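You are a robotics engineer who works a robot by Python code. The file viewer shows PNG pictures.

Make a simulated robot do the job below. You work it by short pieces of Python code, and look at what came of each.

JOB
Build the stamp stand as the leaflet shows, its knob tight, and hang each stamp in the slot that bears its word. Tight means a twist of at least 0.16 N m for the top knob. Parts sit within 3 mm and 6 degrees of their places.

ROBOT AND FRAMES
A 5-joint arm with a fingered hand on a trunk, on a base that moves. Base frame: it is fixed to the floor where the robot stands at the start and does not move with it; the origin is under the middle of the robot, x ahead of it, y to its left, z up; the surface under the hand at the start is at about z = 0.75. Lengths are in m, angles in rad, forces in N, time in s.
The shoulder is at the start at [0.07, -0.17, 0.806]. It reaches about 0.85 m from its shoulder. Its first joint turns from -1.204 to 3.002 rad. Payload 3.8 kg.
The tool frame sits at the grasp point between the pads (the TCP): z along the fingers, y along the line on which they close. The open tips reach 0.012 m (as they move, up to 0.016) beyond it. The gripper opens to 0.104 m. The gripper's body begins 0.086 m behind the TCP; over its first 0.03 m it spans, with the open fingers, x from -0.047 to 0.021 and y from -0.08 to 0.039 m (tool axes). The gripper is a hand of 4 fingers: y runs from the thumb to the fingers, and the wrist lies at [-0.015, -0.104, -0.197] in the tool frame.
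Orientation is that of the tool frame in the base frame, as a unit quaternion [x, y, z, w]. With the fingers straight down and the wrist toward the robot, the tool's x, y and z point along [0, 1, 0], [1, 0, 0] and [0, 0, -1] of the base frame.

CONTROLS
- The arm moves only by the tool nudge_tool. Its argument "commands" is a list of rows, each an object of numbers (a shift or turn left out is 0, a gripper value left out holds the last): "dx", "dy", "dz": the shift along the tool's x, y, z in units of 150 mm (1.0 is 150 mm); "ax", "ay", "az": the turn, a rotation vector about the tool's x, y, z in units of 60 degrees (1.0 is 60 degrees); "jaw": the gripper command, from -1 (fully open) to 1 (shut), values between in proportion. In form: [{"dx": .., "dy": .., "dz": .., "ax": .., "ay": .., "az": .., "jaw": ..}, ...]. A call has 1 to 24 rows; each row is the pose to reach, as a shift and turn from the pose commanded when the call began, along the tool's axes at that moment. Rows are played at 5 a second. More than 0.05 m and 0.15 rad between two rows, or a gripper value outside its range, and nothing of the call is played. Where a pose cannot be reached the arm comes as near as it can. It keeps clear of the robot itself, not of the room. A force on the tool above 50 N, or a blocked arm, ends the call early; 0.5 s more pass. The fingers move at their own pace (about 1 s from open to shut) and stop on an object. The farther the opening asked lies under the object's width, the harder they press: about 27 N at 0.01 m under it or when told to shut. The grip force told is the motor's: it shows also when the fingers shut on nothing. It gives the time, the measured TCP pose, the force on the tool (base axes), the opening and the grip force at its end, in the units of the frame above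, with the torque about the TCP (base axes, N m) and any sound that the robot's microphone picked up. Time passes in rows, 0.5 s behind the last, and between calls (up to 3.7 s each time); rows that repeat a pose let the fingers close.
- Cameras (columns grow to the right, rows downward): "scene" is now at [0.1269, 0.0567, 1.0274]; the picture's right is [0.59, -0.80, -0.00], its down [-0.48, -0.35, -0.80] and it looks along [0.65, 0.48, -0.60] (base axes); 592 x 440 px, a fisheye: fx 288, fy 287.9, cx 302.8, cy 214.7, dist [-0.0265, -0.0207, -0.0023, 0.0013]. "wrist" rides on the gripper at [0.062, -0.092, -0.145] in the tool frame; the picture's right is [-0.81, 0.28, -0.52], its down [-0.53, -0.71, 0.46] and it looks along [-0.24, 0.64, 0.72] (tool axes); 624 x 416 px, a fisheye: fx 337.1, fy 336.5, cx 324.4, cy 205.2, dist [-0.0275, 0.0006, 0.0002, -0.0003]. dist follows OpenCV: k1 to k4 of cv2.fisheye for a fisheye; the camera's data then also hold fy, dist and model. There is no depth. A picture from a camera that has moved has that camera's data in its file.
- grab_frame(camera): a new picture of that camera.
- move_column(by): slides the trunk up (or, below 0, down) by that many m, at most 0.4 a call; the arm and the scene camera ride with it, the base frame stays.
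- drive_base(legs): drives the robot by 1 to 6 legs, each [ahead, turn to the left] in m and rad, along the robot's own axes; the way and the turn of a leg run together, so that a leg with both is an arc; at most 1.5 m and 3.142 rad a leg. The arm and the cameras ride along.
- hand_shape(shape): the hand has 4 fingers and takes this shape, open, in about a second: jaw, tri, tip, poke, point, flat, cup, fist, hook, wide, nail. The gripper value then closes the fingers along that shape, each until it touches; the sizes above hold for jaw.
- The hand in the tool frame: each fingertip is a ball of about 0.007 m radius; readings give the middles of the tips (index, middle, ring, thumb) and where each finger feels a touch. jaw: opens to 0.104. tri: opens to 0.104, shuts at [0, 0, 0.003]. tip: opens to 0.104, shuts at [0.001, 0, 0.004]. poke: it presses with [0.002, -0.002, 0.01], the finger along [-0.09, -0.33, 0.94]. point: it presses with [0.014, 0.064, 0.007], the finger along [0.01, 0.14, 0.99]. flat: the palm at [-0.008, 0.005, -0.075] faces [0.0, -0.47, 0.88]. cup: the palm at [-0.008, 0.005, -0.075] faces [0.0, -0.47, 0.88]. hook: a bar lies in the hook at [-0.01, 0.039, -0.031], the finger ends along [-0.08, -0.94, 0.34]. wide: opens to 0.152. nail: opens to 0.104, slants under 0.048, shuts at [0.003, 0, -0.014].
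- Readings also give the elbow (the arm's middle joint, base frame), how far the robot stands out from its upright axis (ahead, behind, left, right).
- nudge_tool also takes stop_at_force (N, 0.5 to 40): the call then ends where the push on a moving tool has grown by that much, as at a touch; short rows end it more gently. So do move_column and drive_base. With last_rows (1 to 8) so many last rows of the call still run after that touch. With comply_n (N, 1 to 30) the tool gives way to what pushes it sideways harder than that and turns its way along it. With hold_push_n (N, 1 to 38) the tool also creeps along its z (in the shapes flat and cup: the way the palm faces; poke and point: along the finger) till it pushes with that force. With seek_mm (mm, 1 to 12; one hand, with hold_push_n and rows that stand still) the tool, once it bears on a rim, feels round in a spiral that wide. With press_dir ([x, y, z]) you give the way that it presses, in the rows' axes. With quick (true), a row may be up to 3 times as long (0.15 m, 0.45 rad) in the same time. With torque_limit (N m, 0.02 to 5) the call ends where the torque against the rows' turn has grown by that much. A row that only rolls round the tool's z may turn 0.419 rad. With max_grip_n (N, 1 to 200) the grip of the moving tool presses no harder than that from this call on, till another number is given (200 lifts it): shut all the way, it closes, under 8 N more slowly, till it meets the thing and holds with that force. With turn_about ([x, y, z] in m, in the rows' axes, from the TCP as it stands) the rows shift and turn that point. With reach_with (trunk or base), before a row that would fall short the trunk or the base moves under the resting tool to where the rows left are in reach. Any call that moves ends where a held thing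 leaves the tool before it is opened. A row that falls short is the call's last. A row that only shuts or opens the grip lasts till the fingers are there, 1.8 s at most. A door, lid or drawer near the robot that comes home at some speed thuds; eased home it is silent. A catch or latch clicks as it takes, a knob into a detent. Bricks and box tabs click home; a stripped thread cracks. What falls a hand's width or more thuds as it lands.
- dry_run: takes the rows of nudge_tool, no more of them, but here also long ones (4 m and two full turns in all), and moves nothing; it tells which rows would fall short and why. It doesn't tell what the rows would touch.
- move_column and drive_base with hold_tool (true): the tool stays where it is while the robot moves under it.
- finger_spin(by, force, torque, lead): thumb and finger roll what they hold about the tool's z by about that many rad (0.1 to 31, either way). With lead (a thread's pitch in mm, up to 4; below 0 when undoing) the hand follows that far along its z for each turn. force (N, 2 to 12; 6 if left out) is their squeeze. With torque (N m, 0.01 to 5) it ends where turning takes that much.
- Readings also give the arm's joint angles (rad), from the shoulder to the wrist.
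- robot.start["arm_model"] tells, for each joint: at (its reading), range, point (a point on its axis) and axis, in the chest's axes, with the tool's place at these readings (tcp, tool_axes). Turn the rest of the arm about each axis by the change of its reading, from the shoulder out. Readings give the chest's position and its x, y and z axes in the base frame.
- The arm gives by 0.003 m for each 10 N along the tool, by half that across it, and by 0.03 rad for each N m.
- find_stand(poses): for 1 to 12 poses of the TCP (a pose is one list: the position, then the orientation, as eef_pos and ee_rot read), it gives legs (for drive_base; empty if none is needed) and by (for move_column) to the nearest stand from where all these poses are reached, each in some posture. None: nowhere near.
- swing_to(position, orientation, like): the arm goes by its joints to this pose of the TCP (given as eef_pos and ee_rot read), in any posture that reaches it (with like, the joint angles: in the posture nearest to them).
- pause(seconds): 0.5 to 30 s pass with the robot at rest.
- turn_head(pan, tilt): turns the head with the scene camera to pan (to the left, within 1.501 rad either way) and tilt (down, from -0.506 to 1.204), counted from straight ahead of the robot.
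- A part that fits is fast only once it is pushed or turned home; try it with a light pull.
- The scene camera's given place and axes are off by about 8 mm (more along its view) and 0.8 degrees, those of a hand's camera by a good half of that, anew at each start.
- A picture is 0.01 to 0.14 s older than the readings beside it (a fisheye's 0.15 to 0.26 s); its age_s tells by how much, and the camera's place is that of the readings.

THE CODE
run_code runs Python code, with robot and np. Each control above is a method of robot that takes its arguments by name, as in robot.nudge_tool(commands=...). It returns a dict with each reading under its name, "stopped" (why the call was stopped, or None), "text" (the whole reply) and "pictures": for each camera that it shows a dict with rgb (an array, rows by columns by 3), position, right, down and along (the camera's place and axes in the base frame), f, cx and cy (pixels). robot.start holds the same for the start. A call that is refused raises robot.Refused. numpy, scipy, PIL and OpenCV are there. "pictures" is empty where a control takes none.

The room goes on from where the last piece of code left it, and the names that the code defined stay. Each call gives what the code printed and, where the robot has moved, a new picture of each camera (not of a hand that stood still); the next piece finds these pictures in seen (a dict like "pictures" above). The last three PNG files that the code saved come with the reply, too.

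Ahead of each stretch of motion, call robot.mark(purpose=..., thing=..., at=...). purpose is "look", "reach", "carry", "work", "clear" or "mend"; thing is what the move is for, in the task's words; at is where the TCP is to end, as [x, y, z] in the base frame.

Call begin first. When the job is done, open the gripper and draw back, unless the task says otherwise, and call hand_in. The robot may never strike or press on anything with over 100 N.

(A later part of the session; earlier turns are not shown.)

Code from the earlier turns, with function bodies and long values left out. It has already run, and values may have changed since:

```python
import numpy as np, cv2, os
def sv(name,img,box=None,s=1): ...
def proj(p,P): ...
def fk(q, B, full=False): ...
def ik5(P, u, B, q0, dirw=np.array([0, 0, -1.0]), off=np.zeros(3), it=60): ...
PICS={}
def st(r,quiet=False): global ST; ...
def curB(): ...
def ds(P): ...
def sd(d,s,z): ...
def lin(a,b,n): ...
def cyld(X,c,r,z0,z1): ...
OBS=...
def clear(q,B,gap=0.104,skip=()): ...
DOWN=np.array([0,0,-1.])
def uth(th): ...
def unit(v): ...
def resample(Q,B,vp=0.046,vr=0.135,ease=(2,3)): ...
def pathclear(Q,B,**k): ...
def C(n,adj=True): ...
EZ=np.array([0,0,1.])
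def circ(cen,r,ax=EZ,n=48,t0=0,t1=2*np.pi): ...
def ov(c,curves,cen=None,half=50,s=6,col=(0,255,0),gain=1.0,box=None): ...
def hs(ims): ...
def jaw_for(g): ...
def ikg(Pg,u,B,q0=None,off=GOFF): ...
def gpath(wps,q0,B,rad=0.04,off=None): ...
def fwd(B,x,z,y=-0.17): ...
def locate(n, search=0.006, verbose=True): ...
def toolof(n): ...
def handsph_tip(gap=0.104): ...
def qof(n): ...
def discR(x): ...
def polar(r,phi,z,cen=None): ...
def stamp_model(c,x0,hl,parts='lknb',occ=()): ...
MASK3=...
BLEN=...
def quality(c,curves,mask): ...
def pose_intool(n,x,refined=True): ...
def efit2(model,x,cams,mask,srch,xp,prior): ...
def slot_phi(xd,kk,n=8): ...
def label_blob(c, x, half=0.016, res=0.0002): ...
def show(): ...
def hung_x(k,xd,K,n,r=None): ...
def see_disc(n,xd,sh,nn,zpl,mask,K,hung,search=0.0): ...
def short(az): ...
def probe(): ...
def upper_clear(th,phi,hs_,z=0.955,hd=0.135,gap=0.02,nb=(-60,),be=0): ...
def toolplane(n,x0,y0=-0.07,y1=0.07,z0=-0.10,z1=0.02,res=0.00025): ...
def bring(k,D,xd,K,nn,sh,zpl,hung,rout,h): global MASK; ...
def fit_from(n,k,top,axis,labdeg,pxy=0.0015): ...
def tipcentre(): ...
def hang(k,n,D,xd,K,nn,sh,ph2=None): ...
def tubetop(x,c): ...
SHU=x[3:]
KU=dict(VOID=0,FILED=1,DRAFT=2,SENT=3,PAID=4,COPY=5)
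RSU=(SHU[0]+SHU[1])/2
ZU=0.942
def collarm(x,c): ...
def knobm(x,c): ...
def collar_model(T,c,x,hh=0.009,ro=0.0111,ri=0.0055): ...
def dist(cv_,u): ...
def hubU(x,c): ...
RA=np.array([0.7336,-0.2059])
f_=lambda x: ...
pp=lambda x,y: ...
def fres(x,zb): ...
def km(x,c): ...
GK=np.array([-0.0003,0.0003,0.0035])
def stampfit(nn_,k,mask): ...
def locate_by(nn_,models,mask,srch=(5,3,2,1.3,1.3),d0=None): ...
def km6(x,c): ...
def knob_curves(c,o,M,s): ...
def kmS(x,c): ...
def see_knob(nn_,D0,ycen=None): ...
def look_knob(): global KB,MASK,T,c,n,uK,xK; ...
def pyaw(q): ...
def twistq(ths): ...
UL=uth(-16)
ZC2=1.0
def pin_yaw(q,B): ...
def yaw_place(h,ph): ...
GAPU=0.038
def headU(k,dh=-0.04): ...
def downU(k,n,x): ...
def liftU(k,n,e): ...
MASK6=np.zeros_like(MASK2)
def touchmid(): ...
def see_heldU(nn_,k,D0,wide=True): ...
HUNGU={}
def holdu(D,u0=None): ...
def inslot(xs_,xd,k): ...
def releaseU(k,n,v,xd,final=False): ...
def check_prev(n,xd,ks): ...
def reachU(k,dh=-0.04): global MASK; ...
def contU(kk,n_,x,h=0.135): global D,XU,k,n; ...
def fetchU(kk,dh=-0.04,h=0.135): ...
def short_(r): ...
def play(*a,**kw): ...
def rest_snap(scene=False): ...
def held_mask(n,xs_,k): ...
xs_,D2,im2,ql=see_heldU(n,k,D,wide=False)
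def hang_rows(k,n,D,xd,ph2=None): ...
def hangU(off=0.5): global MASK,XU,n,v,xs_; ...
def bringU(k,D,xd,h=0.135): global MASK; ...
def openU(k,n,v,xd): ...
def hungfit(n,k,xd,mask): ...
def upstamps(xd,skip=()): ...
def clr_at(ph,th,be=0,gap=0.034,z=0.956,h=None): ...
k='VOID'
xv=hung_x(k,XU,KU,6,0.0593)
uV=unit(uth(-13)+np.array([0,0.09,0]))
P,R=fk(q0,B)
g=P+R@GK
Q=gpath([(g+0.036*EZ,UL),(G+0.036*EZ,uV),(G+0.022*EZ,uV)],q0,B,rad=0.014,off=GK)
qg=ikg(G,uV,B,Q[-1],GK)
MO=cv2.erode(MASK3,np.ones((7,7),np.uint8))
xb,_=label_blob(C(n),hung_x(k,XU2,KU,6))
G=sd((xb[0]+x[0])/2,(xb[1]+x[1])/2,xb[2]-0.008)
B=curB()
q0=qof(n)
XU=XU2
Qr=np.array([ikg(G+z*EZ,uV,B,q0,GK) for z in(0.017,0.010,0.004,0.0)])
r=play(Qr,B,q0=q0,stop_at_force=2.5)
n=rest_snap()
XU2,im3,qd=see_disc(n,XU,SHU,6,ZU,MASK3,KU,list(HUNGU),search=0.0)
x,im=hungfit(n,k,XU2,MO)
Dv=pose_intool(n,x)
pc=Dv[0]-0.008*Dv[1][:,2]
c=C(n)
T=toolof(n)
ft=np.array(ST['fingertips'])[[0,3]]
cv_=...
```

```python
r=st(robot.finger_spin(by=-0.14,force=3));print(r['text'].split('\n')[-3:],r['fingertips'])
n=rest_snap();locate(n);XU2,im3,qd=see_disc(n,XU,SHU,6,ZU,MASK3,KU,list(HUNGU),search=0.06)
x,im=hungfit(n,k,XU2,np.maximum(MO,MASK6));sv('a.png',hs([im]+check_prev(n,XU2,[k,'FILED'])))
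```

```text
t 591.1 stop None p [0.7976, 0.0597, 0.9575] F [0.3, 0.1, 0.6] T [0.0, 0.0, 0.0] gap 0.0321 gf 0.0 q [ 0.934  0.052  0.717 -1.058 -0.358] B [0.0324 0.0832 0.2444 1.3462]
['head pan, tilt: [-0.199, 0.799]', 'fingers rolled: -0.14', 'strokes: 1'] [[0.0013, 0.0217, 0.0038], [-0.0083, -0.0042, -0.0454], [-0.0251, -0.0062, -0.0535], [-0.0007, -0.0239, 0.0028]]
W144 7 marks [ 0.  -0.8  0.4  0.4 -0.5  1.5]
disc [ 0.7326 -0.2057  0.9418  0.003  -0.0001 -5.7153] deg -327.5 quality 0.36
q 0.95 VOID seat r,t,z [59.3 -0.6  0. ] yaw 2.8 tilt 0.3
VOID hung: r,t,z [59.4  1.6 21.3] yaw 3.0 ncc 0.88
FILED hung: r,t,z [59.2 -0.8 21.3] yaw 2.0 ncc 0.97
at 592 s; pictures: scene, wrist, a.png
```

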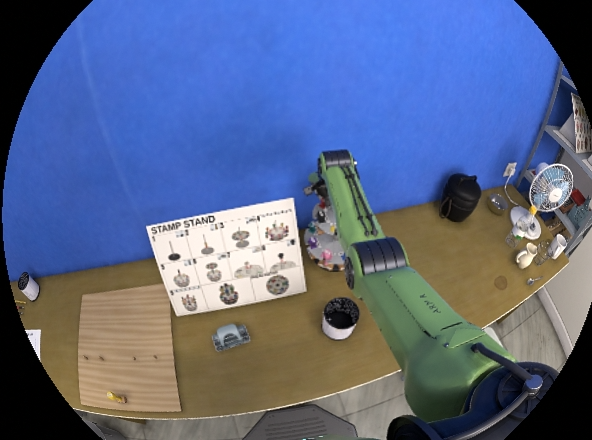

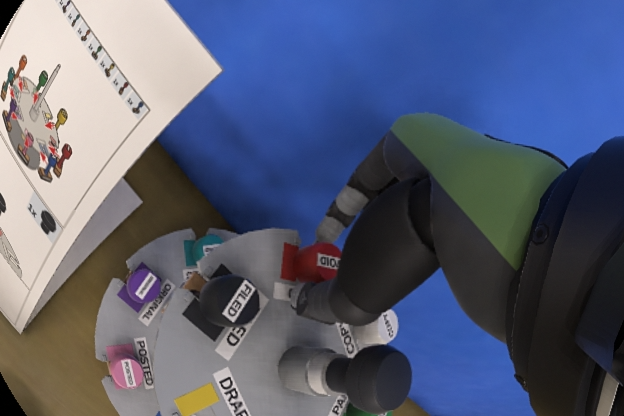

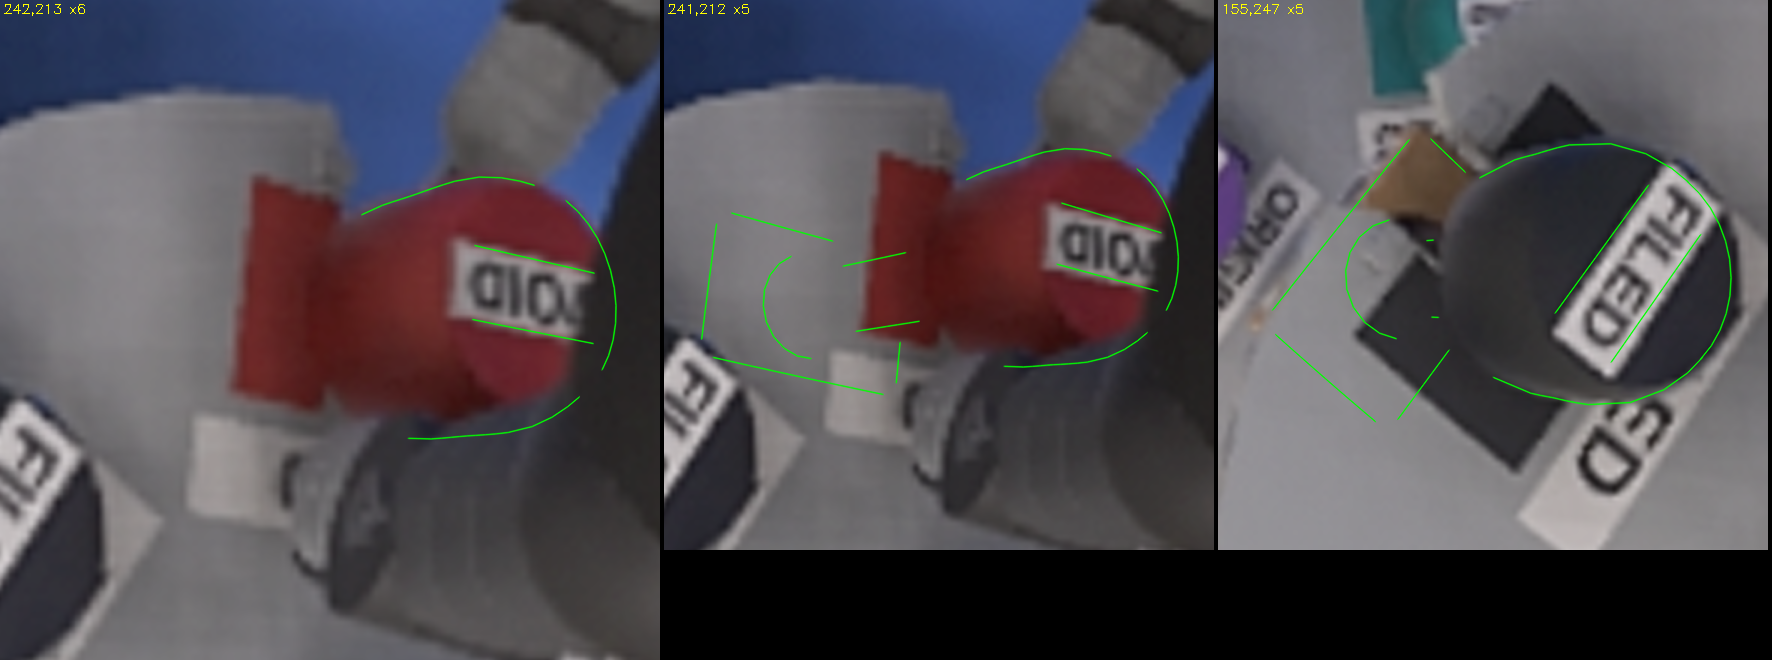

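```python
XU=XU2.copy();XU[:2]=RA;XU[3:5]=[0,0.005]
B=curB();q0=qof(n);P,R=fk(q0,B);g=P+R@GK;CP=fwd(B,0.56,ZC2)
robot.mark(purpose='clear',thing='stamp VOID',at=[float(v) for v in CP])
OBS['upper']=upstamps(XU,('VOID',))
Q=gpath([(g+0.045*EZ,uV),(polar(0.066,np.radians(100),1.0),UL),(CP,UL)],q0,B,rad=0.022,off=GK);cl=pathclear(Q,B,gap=0.036,skip=('discU',));print(cl);assert min(cl.values())>0.008
Qr=resample(Q,B,vp=0.04,ease=(4,3));r=play(Qr,B,[None]*4+[jaw_for(GAPU)]*(len(Qr)-4),q0=q0);assert not r['stopped']
OBS['upper']=upstamps(XU)
fetchU('DRAFT',-0.1,0.27)
```

```text
{'wall': 0.025, 'leaf': 0.03, 'rod': 0.022, 'knob': 0.01, 'upper': 0.015}
t 594.0 stop None p [0.6161, 0.055, 1.0058] F [-0.1, 0.7, -1.2] T [0.01, -0.03, 0.03] gap 0.039 gf 0.1 q [ 0.346 -0.005  1.939 -1.59  -0.447] B [0.0322 0.0833 0.2444 1.3463]
DRAFT on tray [0.3137 0.5565 3.1637] moved [-3.6  1.5] quality 0.76
DRAFT on tray [0.3158 0.557  3.1687] moved [-1.6  2.1] quality 0.73
pinch point off [-0.9 -0.2 -0.6] -> [-1.1  0.1 -0.1] axis [-0.28   0.002 -0.96 ]
grip 0.0206 6.8 [[0.0005, 0.0114, 0.0034], None, None, [0.0006, -0.0129, 0.002]] 602.5
lift 0.0196 7.6 None [[0.0005, 0.0109, 0.0036], None, None, [0.0004, -0.0126, 0.0026]]
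DRAFT held: pinch [-0.5  0.1] tips [ 0.2 -1. ] depth 10.8 axis [-0.274 -0.    -0.962] q 0.76
DRAFT held: pinch [-0.7  1.2] tips [0.3 0. ] depth 10.4 axis [-0.281  0.023 -0.959] q 0.69
disc [ 0.7336 -0.2056  0.942  -0.0053  0.0047 -5.7023] deg -326.7 quality 1.0
neck r 0.0973 phi 152.4 dz -0.0021 slot 153.3 [-0.0007  0.0002  0.0007 -0.0001  0.0001 -0.0003]
FILED hung: r,t,z [58.9 -0.3 21.3] yaw 1.0 ncc 0.89
at 610 s; pictures: scene, wrist, b.png, a.png
```

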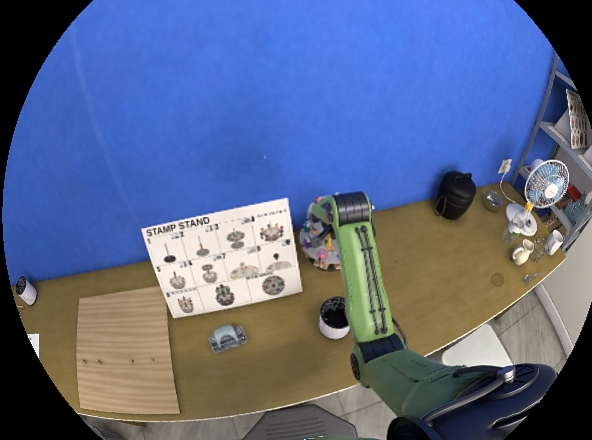

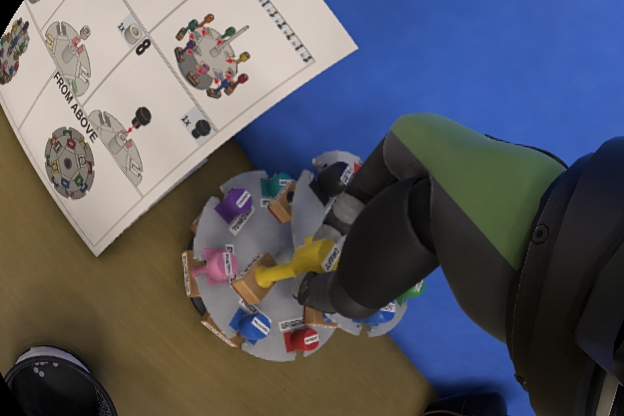

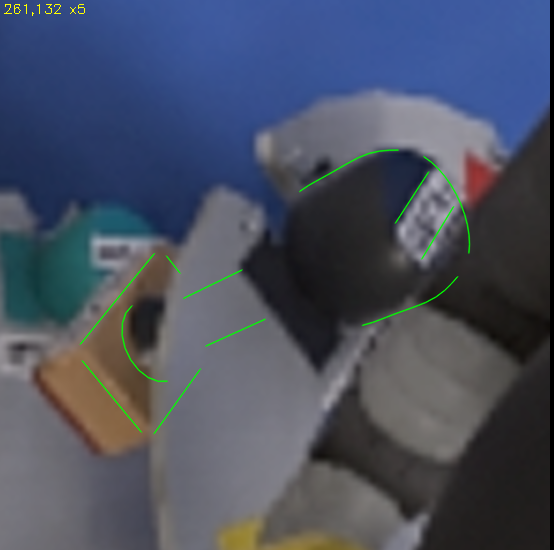

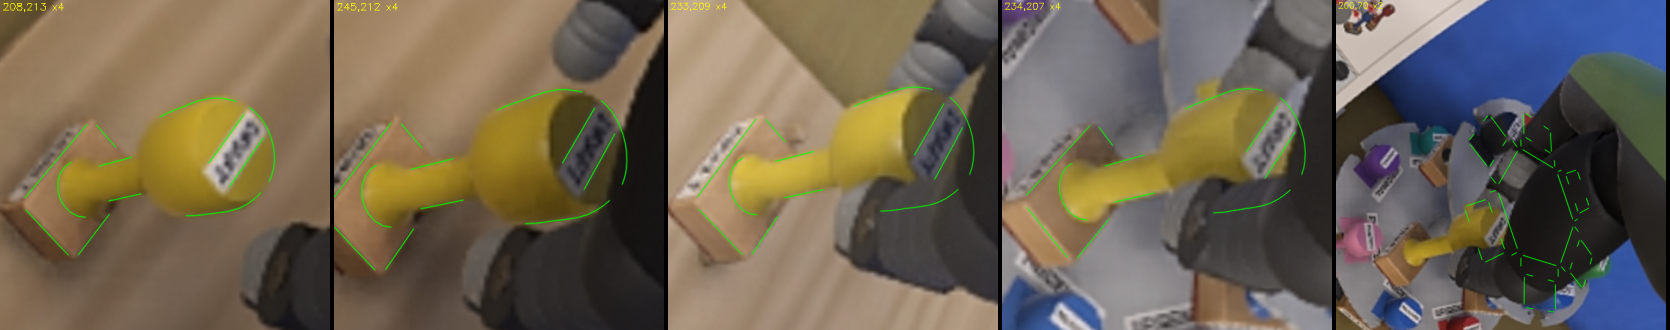

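```python
OBS.pop('upper',None)
hangU(-1.0)
```

```text
rows 17 153 -> 89 low 0.0192 {'leaf': 0.019, 'rod': 0.036, 'knob': 0.016}
[0.1, 0.5, -0.1] 0.0178 615.5
DRAFT held: pinch [-0.6  0.6] tips [ 0.1 -0.6] depth 10.1 axis [-0.3    0.009 -0.954] q 0.47
disc [ 0.733  -0.2056  0.9421 -0.0013 -0.     -6.8241] deg -391.0 quality 0.64
DRAFT seat r,t,z [62.6  1.4  4.1] yaw 7.0 tilt 1.3
at 616 s; pictures: scene, wrist, a.png
```

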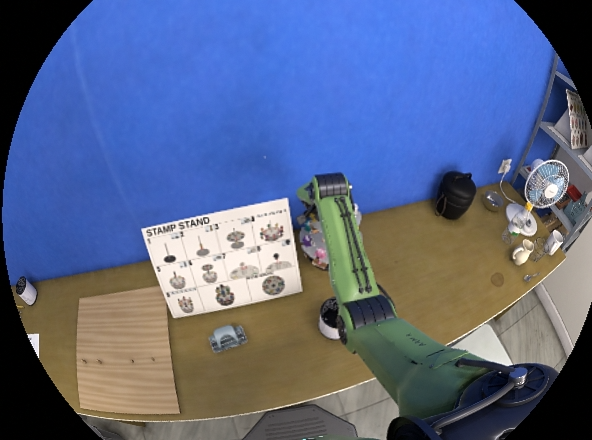

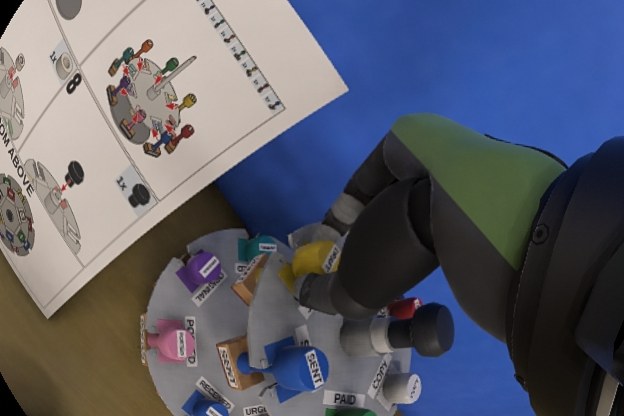

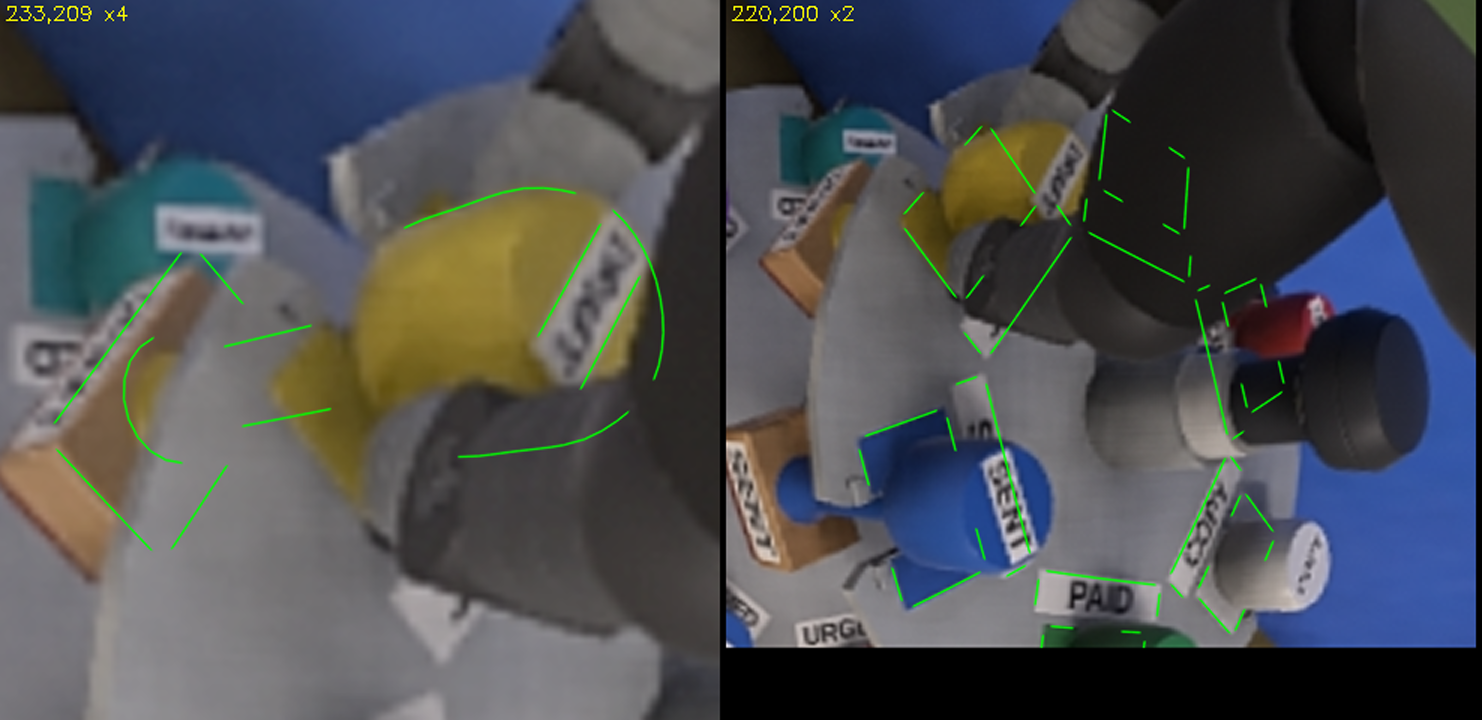

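```python
c=C(n);plate=proj(c,circ(sd(*XU[:3]),0.081,discR(XU[3:])[:,2],60)).astype(np.float32);best=None
for dy in np.radians([-8,-4,0]):
  for dd in(0,-0.001):
    x=xs_.copy();x[5]+=dy;x[1]+=dd;xp=x.copy()
    for s in((3,2),(1.5,1.3)):
        m1=stamp_model(c,x,BLEN[k],'lk');m2=stamp_model(c,x,BLEN[k],'nb',occ=[plate]);md=lambda x,c:m1(x,c)+m2(x,c)
        x=efit2(md,x,[c],MASK6,s,xp,[0.001,0.001,0.001,0.05,0.05,0.5])
    ql=quality(c,md(x,c),MASK6)
    if best is None or ql>best[0]:best=(ql,x,md)
ql,x,md=best;print(ql);v=inslot(x,XU,k);sv('a.png',ov(c,md(x,c),sd(x[0],x[1],x[2]-0.03),half=60,s=7,gain=1.2))
```

```text
0.85
DRAFT seat r,t,z [61.9  1.   3.8] yaw 5.8 tilt 0.8
at 616 s; pictures: a.png
```

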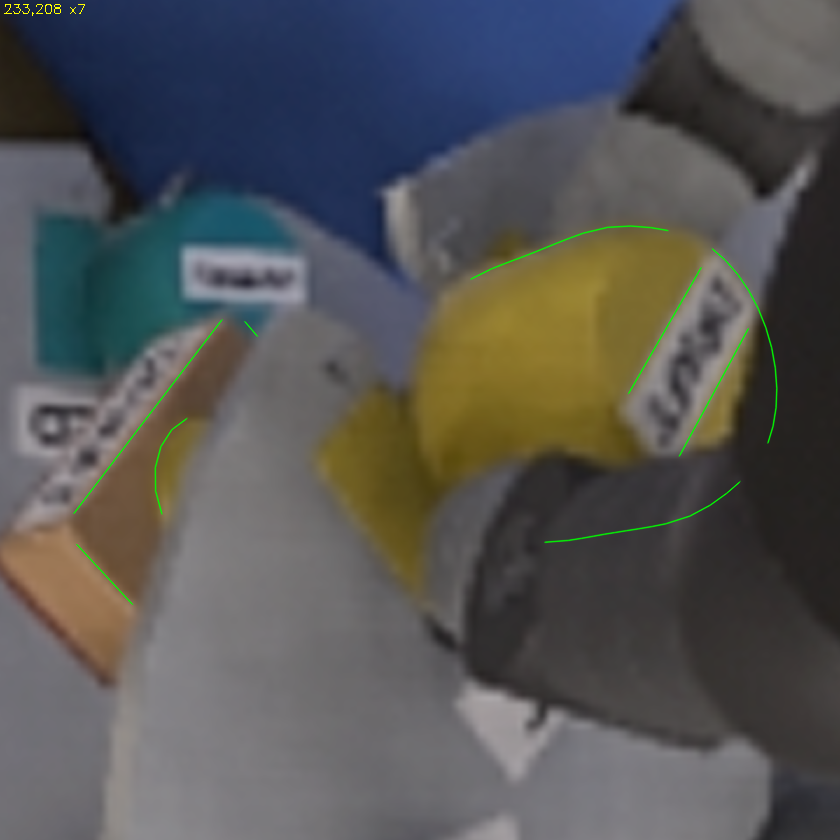

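```python
B=curB();q0=qof(n);P,R=fk(q0,B);g=P+R@GK;u=R.T@DOWN;ph=slot_phi(XU,KU[k],6);er=sd(np.cos(ph),np.sin(ph),0);et=np.cross(EZ,er)
q1=ikg(g-0.0012*er+0.002*et-0.001*EZ,u,B,q0,GK);q2=ikg(g-0.002*er+0.002*et-0.003*EZ,u,B,q0,GK)
r=play(np.array([q1,q2,q2,q2,q2]),B,[None,None,None,jaw_for(0.036),jaw_for(0.036)],q0=q0);assert not r['stopped'];HUNGU[k]=1
n=rest_snap();MASK=MASK3;locate(n,verbose=False);XU,im3,qd=see_disc(n,XU,SHU,6,ZU,MASK3,KU,list(HUNGU),search=0.06)
x,im=hungfit(n,k,XU,MO);x,im2=hungfit(n,'SENT',XU,MO);sv('a.png',hs([im,im2]));sv('b.png',hs(check_prev(n,XU,[k,'SENT','COPY'])))
```

```text
t 618.3 stop None p [0.7398, 0.0719, 0.9569] F [-0.8, 0.8, 0.7] T [0.01, 0.02, 0.01] gap 0.0341 gf 0.0 q [ 0.628 -0.003  1.258 -1.178 -0.443] B [0.0322 0.0832 0.2229 1.3462]
disc [ 0.7329 -0.2055  0.942  -0.0193 -0.0092 -6.828 ] deg -391.2 quality 0.63
q 0.73 DRAFT seat r,t,z [59.5  0.8  0.1] yaw 3.7 tilt 1.2
q 0.63 SENT seat r,t,z [60.  -0.7  0.2] yaw 1.2 tilt 1.3
DRAFT hung: r,t,z [59.3  1.3 21.3] yaw 3.0 ncc 0.94
SENT hung: r,t,z [59.2 -1.2 21.3] yaw 2.0 ncc 0.93
COPY hung: r,t,z [63.8 -3.5 21.3] yaw -16.0 ncc 0.47
at 619 s; pictures: scene, wrist, a.png, b.png
```

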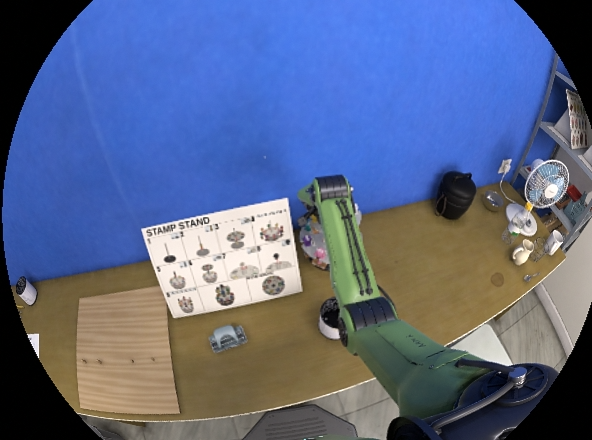

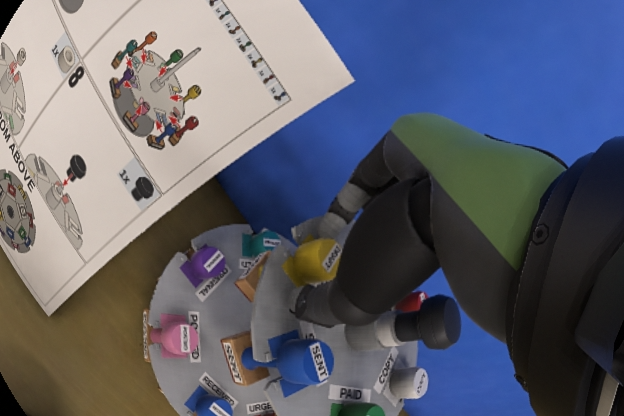

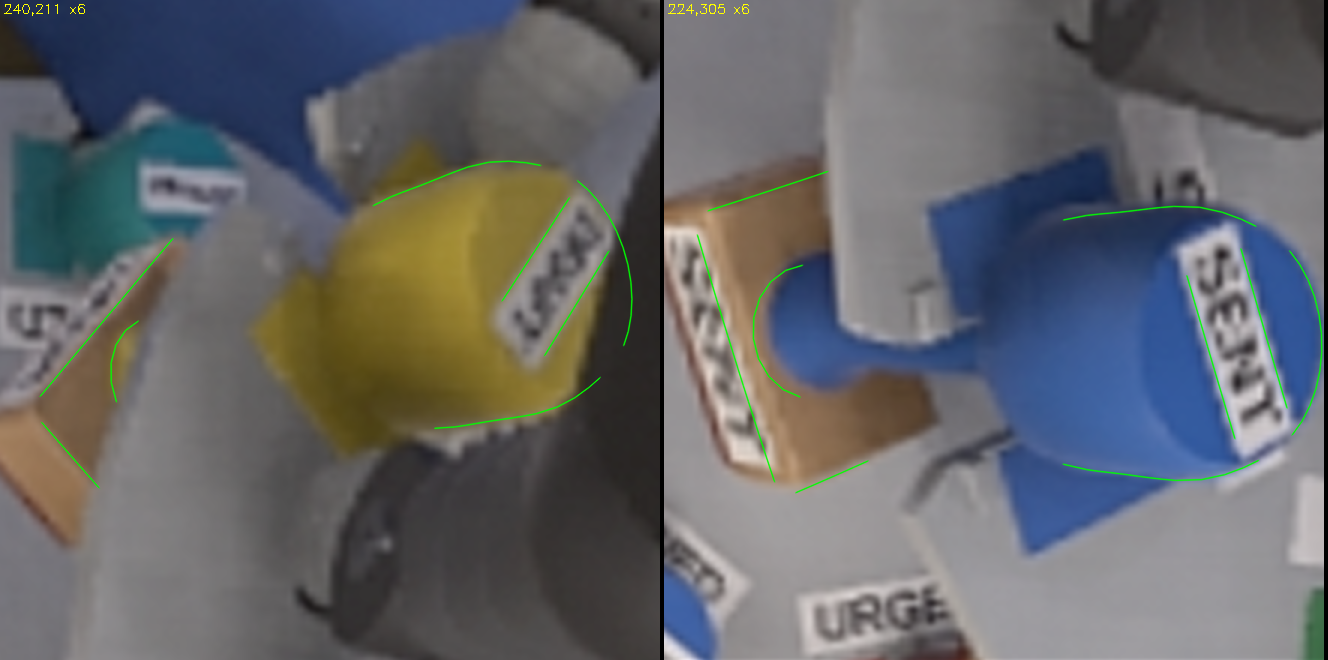

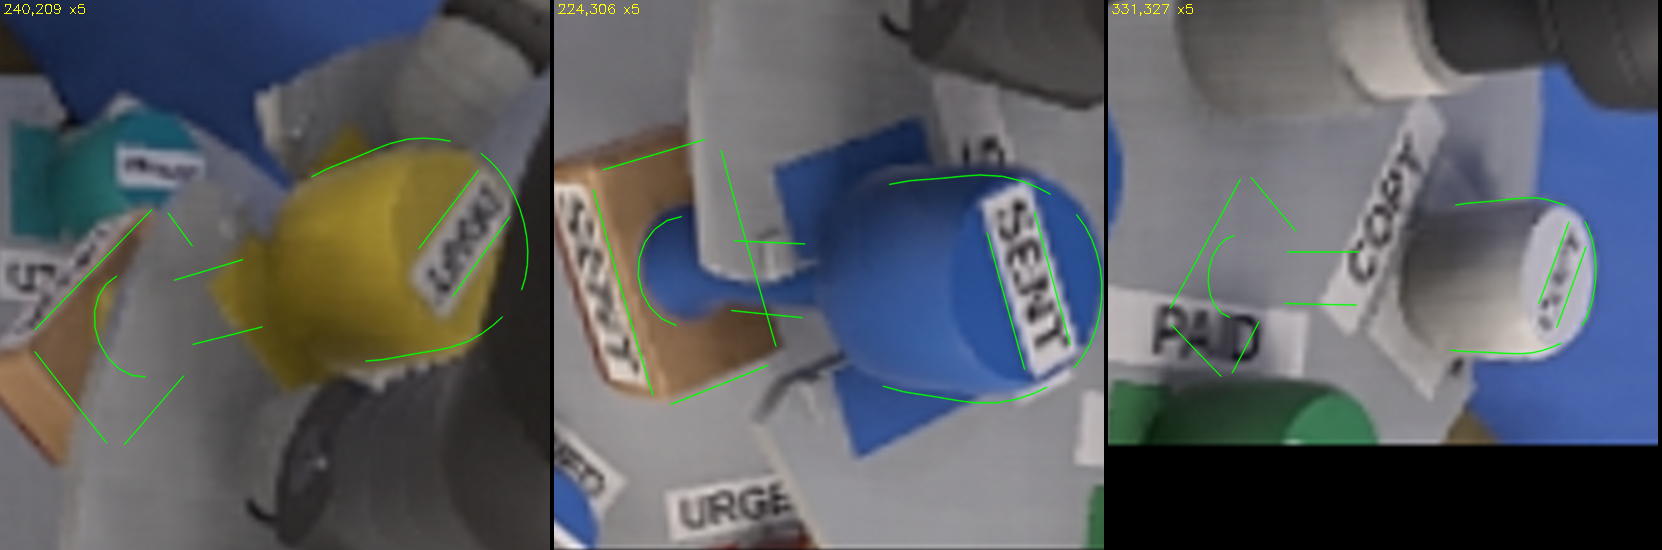

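```python
k='PAID';XU[:2]=(XU[:2]+RA)/2;xv=hung_x(k,XU,KU,6,0.0593);G=sd(xv[0],xv[1],xv[2]-0.008);uP=unit(uth(10)+np.array([0,-0.06,0]))
B=curB();q0=qof(n);P,R=fk(q0,B);g=P+R@GK
Q=gpath([(g+0.045*EZ,UL),(polar(0.08,np.radians(155),1.003),uth(-3)),(G+0.045*EZ,uP),(G+0.024*EZ,uP)],q0,B,rad=0.02,off=GK)
OBS['upper']=upstamps(XU,('DRAFT','PAID'));cl=pathclear(Q,B,gap=0.035,skip=('discU',));print(cl,Q[-1]);qg=ikg(G,uP,B,Q[-1],GK);OBS['upper']=upstamps(XU,('PAID',));print(pathclear([qg],B,gap=0.035,skip=('discU',)))
assert min(cl.values())>0.009
robot.mark(purpose='mend',thing='stamp PAID',at=[float(v) for v in G])
Qr=resample(Q,B,vp=0.035,ease=(3,3));r=play(Qr,B,q0=q0);assert not r['stopped']
n=rest_snap();MASK=MASK3;locate(n);XU2,im3,qd=see_disc(n,XU,SHU,6,ZU,MASK3,KU,list(HUNGU),search=0.04)
x,im=hungfit(n,k,XU2,MO);sv('a.png',hs([im]+check_prev(n,XU2,[k,'SENT'])));sv('b.png',PICS[n]['rgb'],s=2)
```

```text
{'leaf': 0.021, 'rod': 0.029, 'knob': 0.012, 'upper': 0.01} [ 0.4927  0.2051  1.5396 -1.336   0.5395]
{'rod': 0.039, 'knob': 0.028, 'upper': 0.011}
t 621.6 stop None p [0.7197, -0.0261, 0.9825] F [0.4, 0.4, 0.1] T [0.01, 0.01, -0.02] gap 0.0371 gf 0.0 q [ 0.496  0.202  1.538 -1.339  0.543] B [0.0323 0.0832 0.223  1.3463]
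W151 7 marks [-0.5 -0.3  0.2  0.  -0.2  0.7]
disc [ 0.7332 -0.2056  0.9421 -0.0024 -0.0017 -6.817 ] deg -390.6 quality 0.68
q 0.76 PAID seat r,t,z [59.  -0.6 -0. ] yaw -5.8 tilt 0.6
PAID hung: r,t,z [59.1 -1.  21.3] yaw -8.0 ncc 0.93
SENT hung: r,t,z [59.2 -0.9 21.3] yaw 1.0 ncc 0.96
at 622 s; pictures: scene, wrist, a.png, b.png
```

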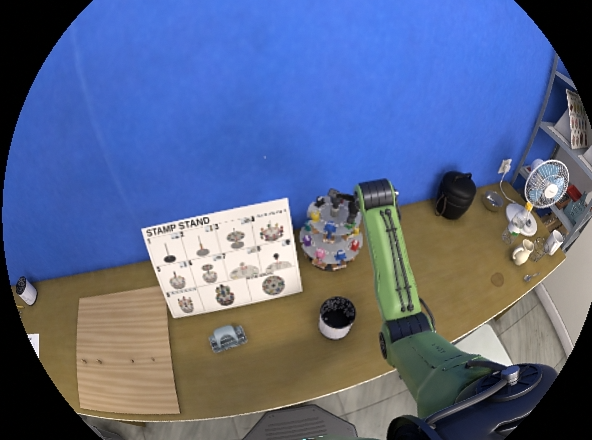

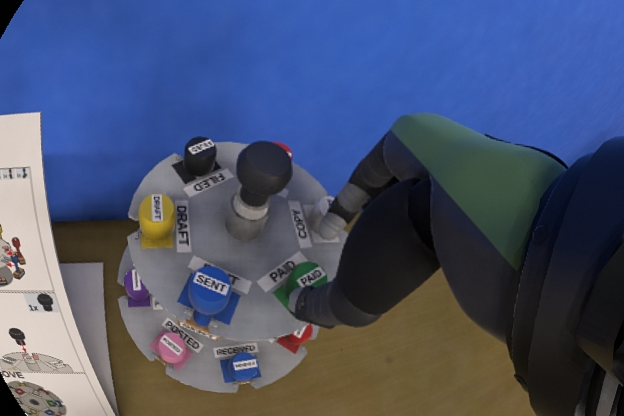

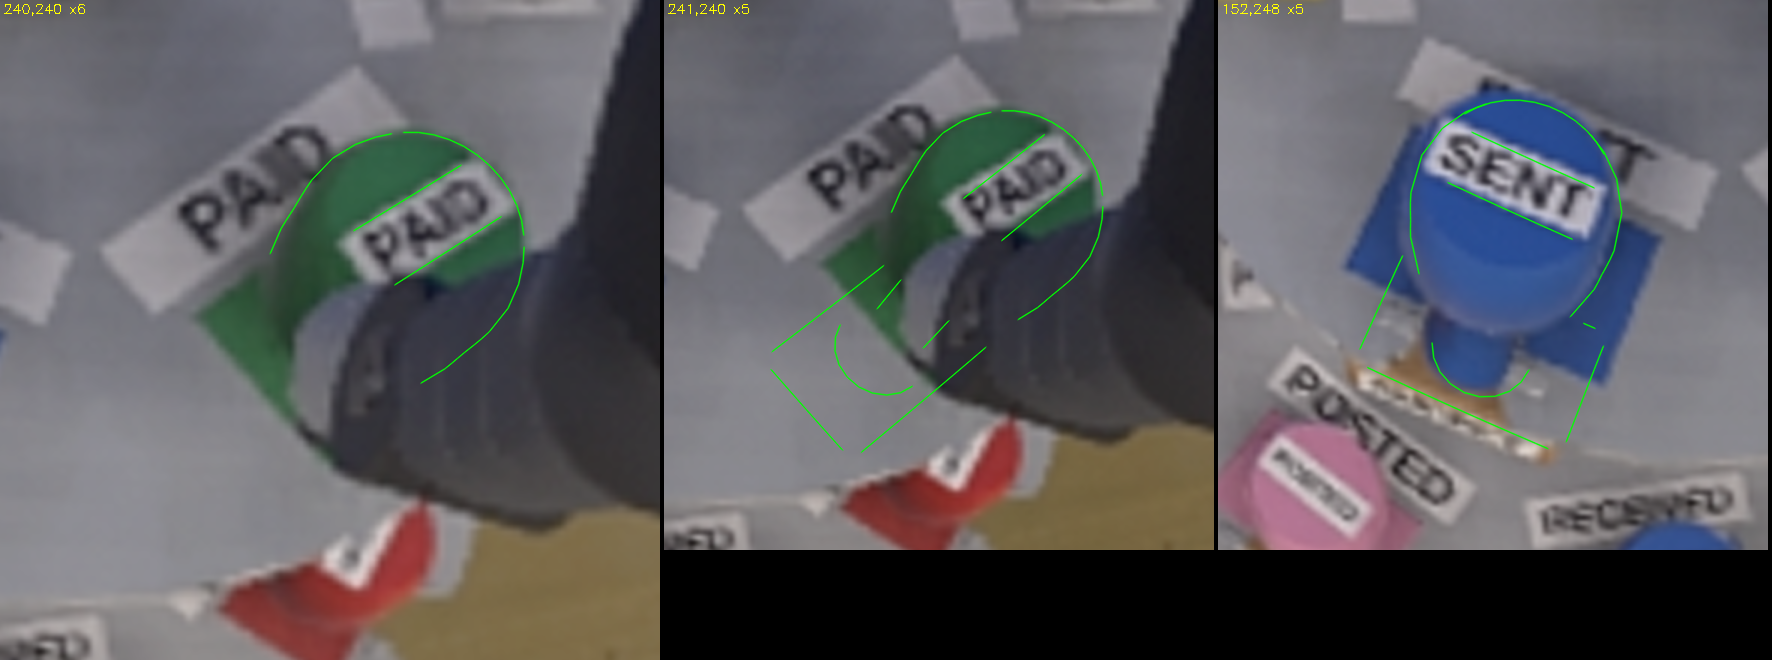

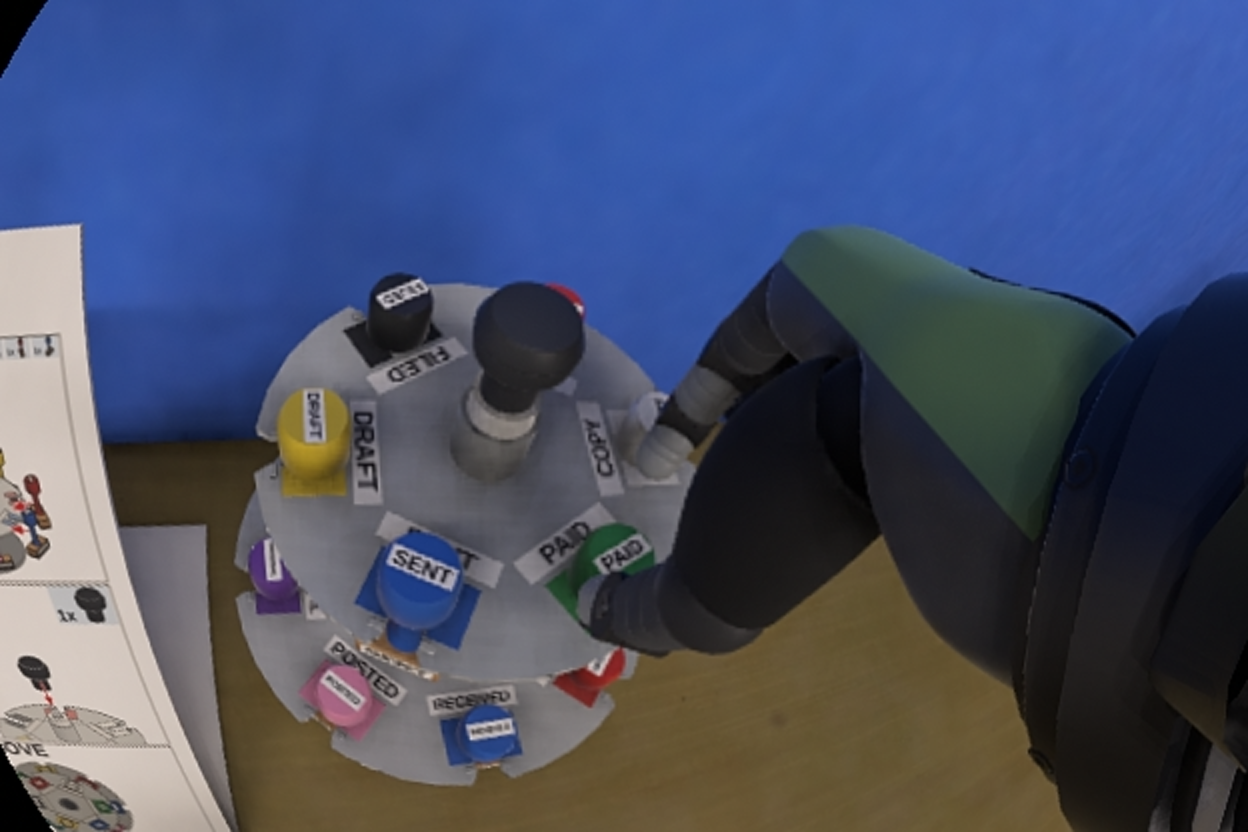

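```python
XU=XU2.copy();G=sd(x[0],x[1],x[2]-0.008);B=curB();q0=qof(n)
Qr=np.array([ikg(G+z*EZ,uP,B,q0,GK) for z in(0.018,0.011,0.004,0.0)])
r=play(Qr,B,q0=q0,stop_at_force=2.5);assert not r['stopped']
n=rest_snap();locate(n);XU2,im3,qd=see_disc(n,XU,SHU,6,ZU,MASK3,KU,list(HUNGU),search=0.0)
x,im=hungfit(n,k,XU2,MO);Dv=pose_intool(n,x);pc=Dv[0]-0.008*Dv[1][:,2];print('pinch point',(pc*1e3).round(1),ST['fingertips'],ST.get('touch'))
c=C(n);T=toolof(n);ft=np.array(ST['fingertips'])[[0,3]]
cv_=[circ(T[0]+T[1]@p_,0.007,T[0]+T[1]@p_-c['position']) for p_ in ft]+[(T[0]+T[1]@pc)[None],lin(T[0]+T[1]@ft[0],T[0]+T[1]@ft[1],10)]
sv('a.png',hs([im,ov(c,cv_,box=(255,205,365,325),s=6,gain=1.3)]))
```

```text
t 623.8 stop None p [0.7193, -0.0298, 0.9585] F [-0.3, -1.0, 0.2] T [-0.02, 0.04, -0.02] gap 0.0371 gf 0.0 q [ 0.464  0.204  1.497 -1.264  0.536] B [0.0323 0.0831 0.223  1.3462]
W152 4 marks [-0.4 -0.6 -0.1 -0.1 -0.4  0.5]
disc [ 0.7333 -0.2056  0.9423  0.0008 -0.0013 -6.8148] deg -390.5 quality 0.77
q 0.82 PAID seat r,t,z [59.8 -1.   0.4] yaw -6.2 tilt 1.4
pinch point [0.3 0.3 3.3] [[-0.0002, 0.0244, 0.0031], [-0.0082, -0.0037, -0.0473], [-0.0255, -0.0064, -0.0562], [-0.0006, -0.0251, 0.003]] None
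at 624 s; pictures: scene, wrist, a.png
```

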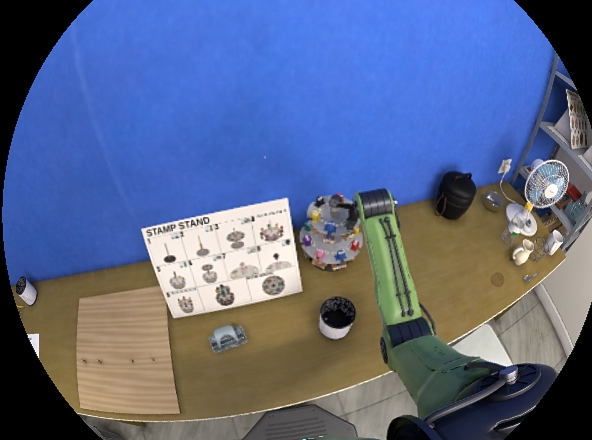

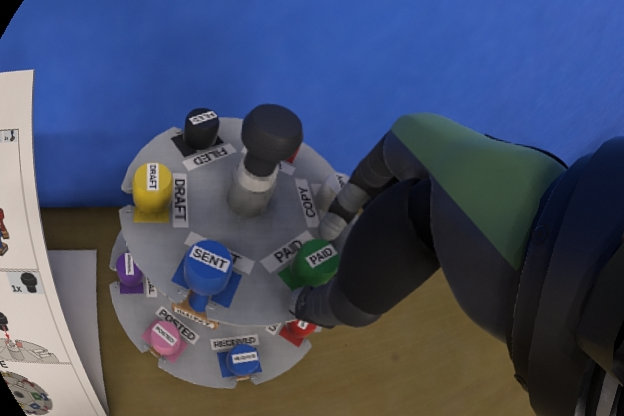

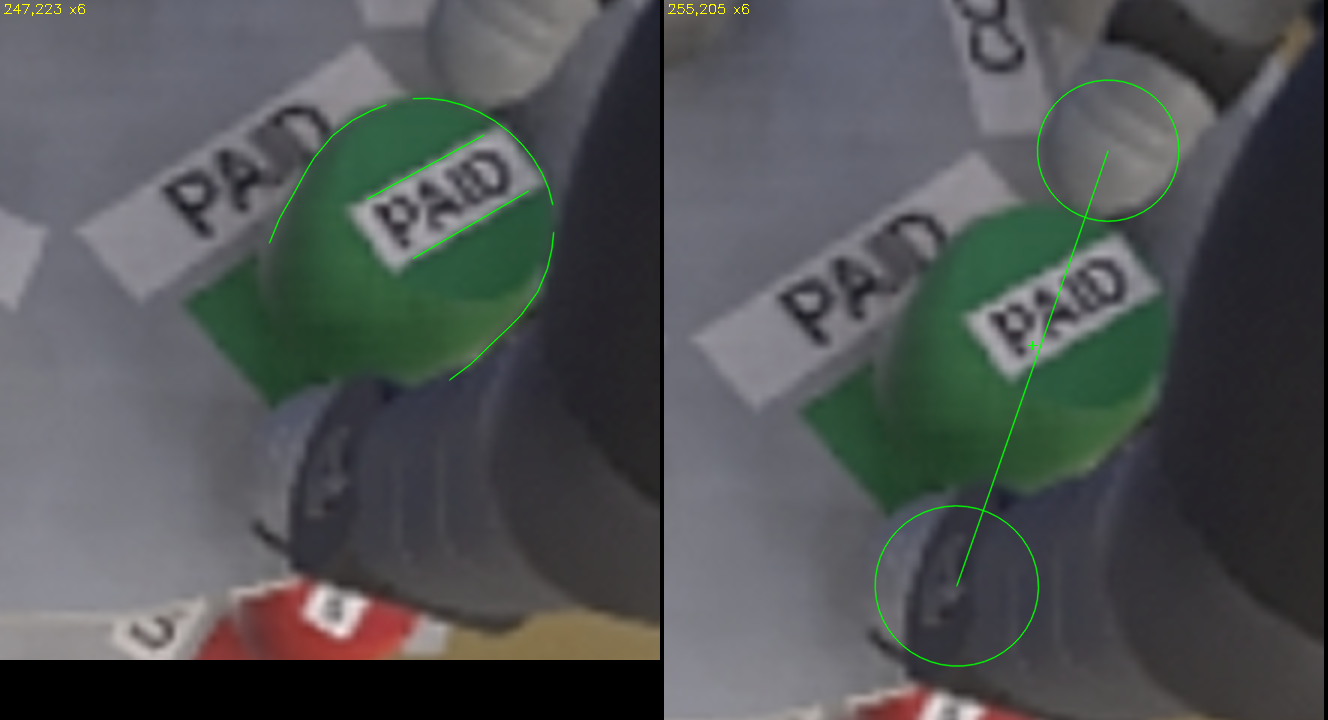

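```python
r=st(robot.finger_spin(by=-0.10,force=3));print(r['text'].split('\n')[-2:],r['fingertips'])
n=rest_snap();locate(n);XU2,im3,qd=see_disc(n,XU,SHU,6,ZU,MASK3,KU,list(HUNGU),search=0.06)
x,im=hungfit(n,k,XU2,np.maximum(MO,MASK6));sv('a.png',hs([im]+check_prev(n,XU2,[k,'SENT','DRAFT','FILED'])[:1]))
```

```text
t 629.6 stop None p [0.7194, -0.0298, 0.9585] F [0.0, -0.5, -0.6] T [0.01, -0.01, 0.05] gap 0.0289 gf 0.0 q [ 0.464  0.204  1.497 -1.264  0.536] B [0.0323 0.0832 0.223  1.3462]
['fingers rolled: -0.052', 'strokes: 1'] [[0.0009, 0.0218, 0.0041], [-0.0092, -0.003, -0.0463], [-0.0253, -0.0063, -0.0546], [-0.0002, -0.0219, 0.0028]]
W153 4 marks [-0.4 -0.6 -0.2 -0.1 -0.4  0.5]
disc [ 0.7333 -0.2054  0.9423  0.0038  0.0004 -6.7837] deg -388.7 quality 0.75
q 0.83 PAID seat r,t,z [59.2  0.9  0.1] yaw -11.1 tilt 0.7
PAID hung: r,t,z [59.2  0.7 21.3] yaw -11.0 ncc 0.96
SENT hung: r,t,z [59.3 -0.9 21.3] yaw 2.0 ncc 0.96
DRAFT hung: r,t,z [59.1  1.3 21.3] yaw 3.0 ncc 0.96
FILED hung: r,t,z [59.  -0.6 21.3] yaw 2.0 ncc 0.95
at 630 s; pictures: scene, wrist, a.png
```

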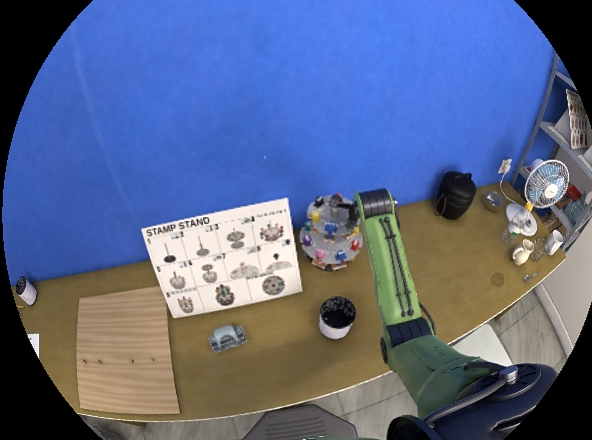

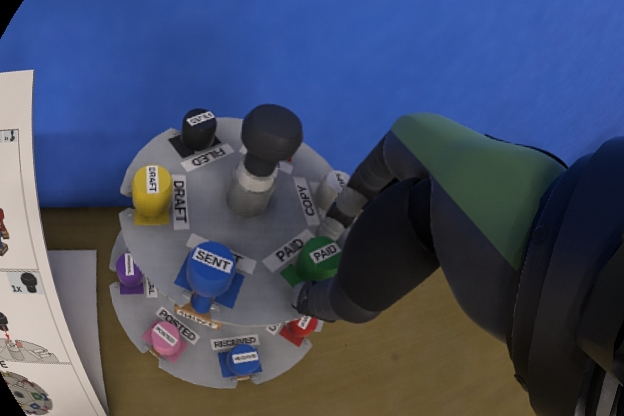

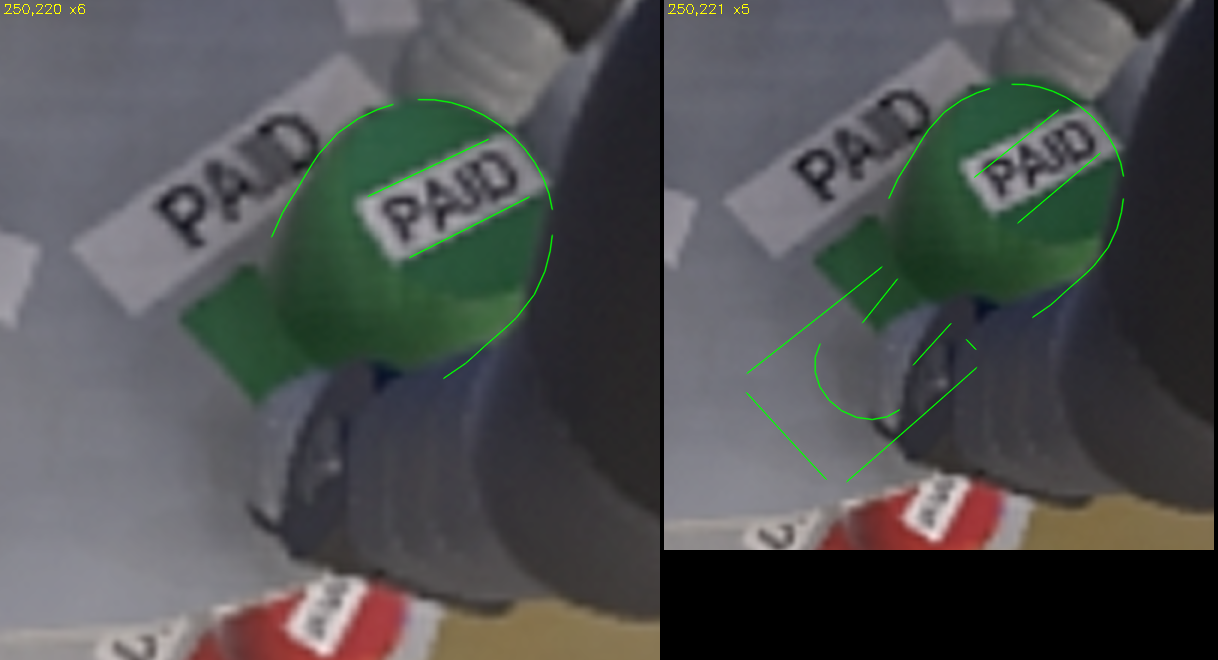

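```python
XU=XU2.copy()
r=st(robot.finger_spin(by=-0.19,force=3));print(r['text'].split('\n')[-2:],r['fingertips'])
n=rest_snap();locate(n);XU2,im3,qd=see_disc(n,XU,SHU,6,ZU,MASK3,KU,list(HUNGU),search=0.06)
x,im=hungfit(n,k,XU2,np.maximum(MO,MASK6));sv('a.png',hs([im]+check_prev(n,XU2,[k,'SENT','DRAFT','FILED'])[:1]))
```

```text
t 635.1 stop None p [0.7194, -0.0298, 0.9585] F [0.3, -0.2, 0.8] T [-0.01, -0.04, -0.04] gap 0.0273 gf 0.2 q [ 0.464  0.204  1.497 -1.264  0.536] B [0.0323 0.0832 0.2229 1.3462]
['fingers rolled: -0.14', 'strokes: 1'] [[0.0014, 0.0209, 0.0051], [-0.0087, -0.0032, -0.044], [-0.0255, -0.0059, -0.0529], [-0.0009, -0.0221, 0.0031]]
W154 4 marks [-0.4 -0.6 -0.2 -0.1 -0.4  0.5]
disc [ 0.7333 -0.2053  0.9423 -0.0002 -0.0012 -6.7782] deg -388.4 quality 0.75
q 0.87 PAID seat r,t,z [59.1  0.4  0.1] yaw -2.3 tilt 1.3
PAID hung: r,t,z [59.5  0.3 21.3] yaw -2.0 ncc 0.97
SENT hung: r,t,z [59.2 -0.9 21.3] yaw 2.0 ncc 0.96
DRAFT hung: r,t,z [59.1  1.3 21.3] yaw 3.0 ncc 0.95
FILED hung: r,t,z [59.  -0.7 21.3] yaw 2.0 ncc 0.95
at 636 s; pictures: scene, wrist, a.png
```

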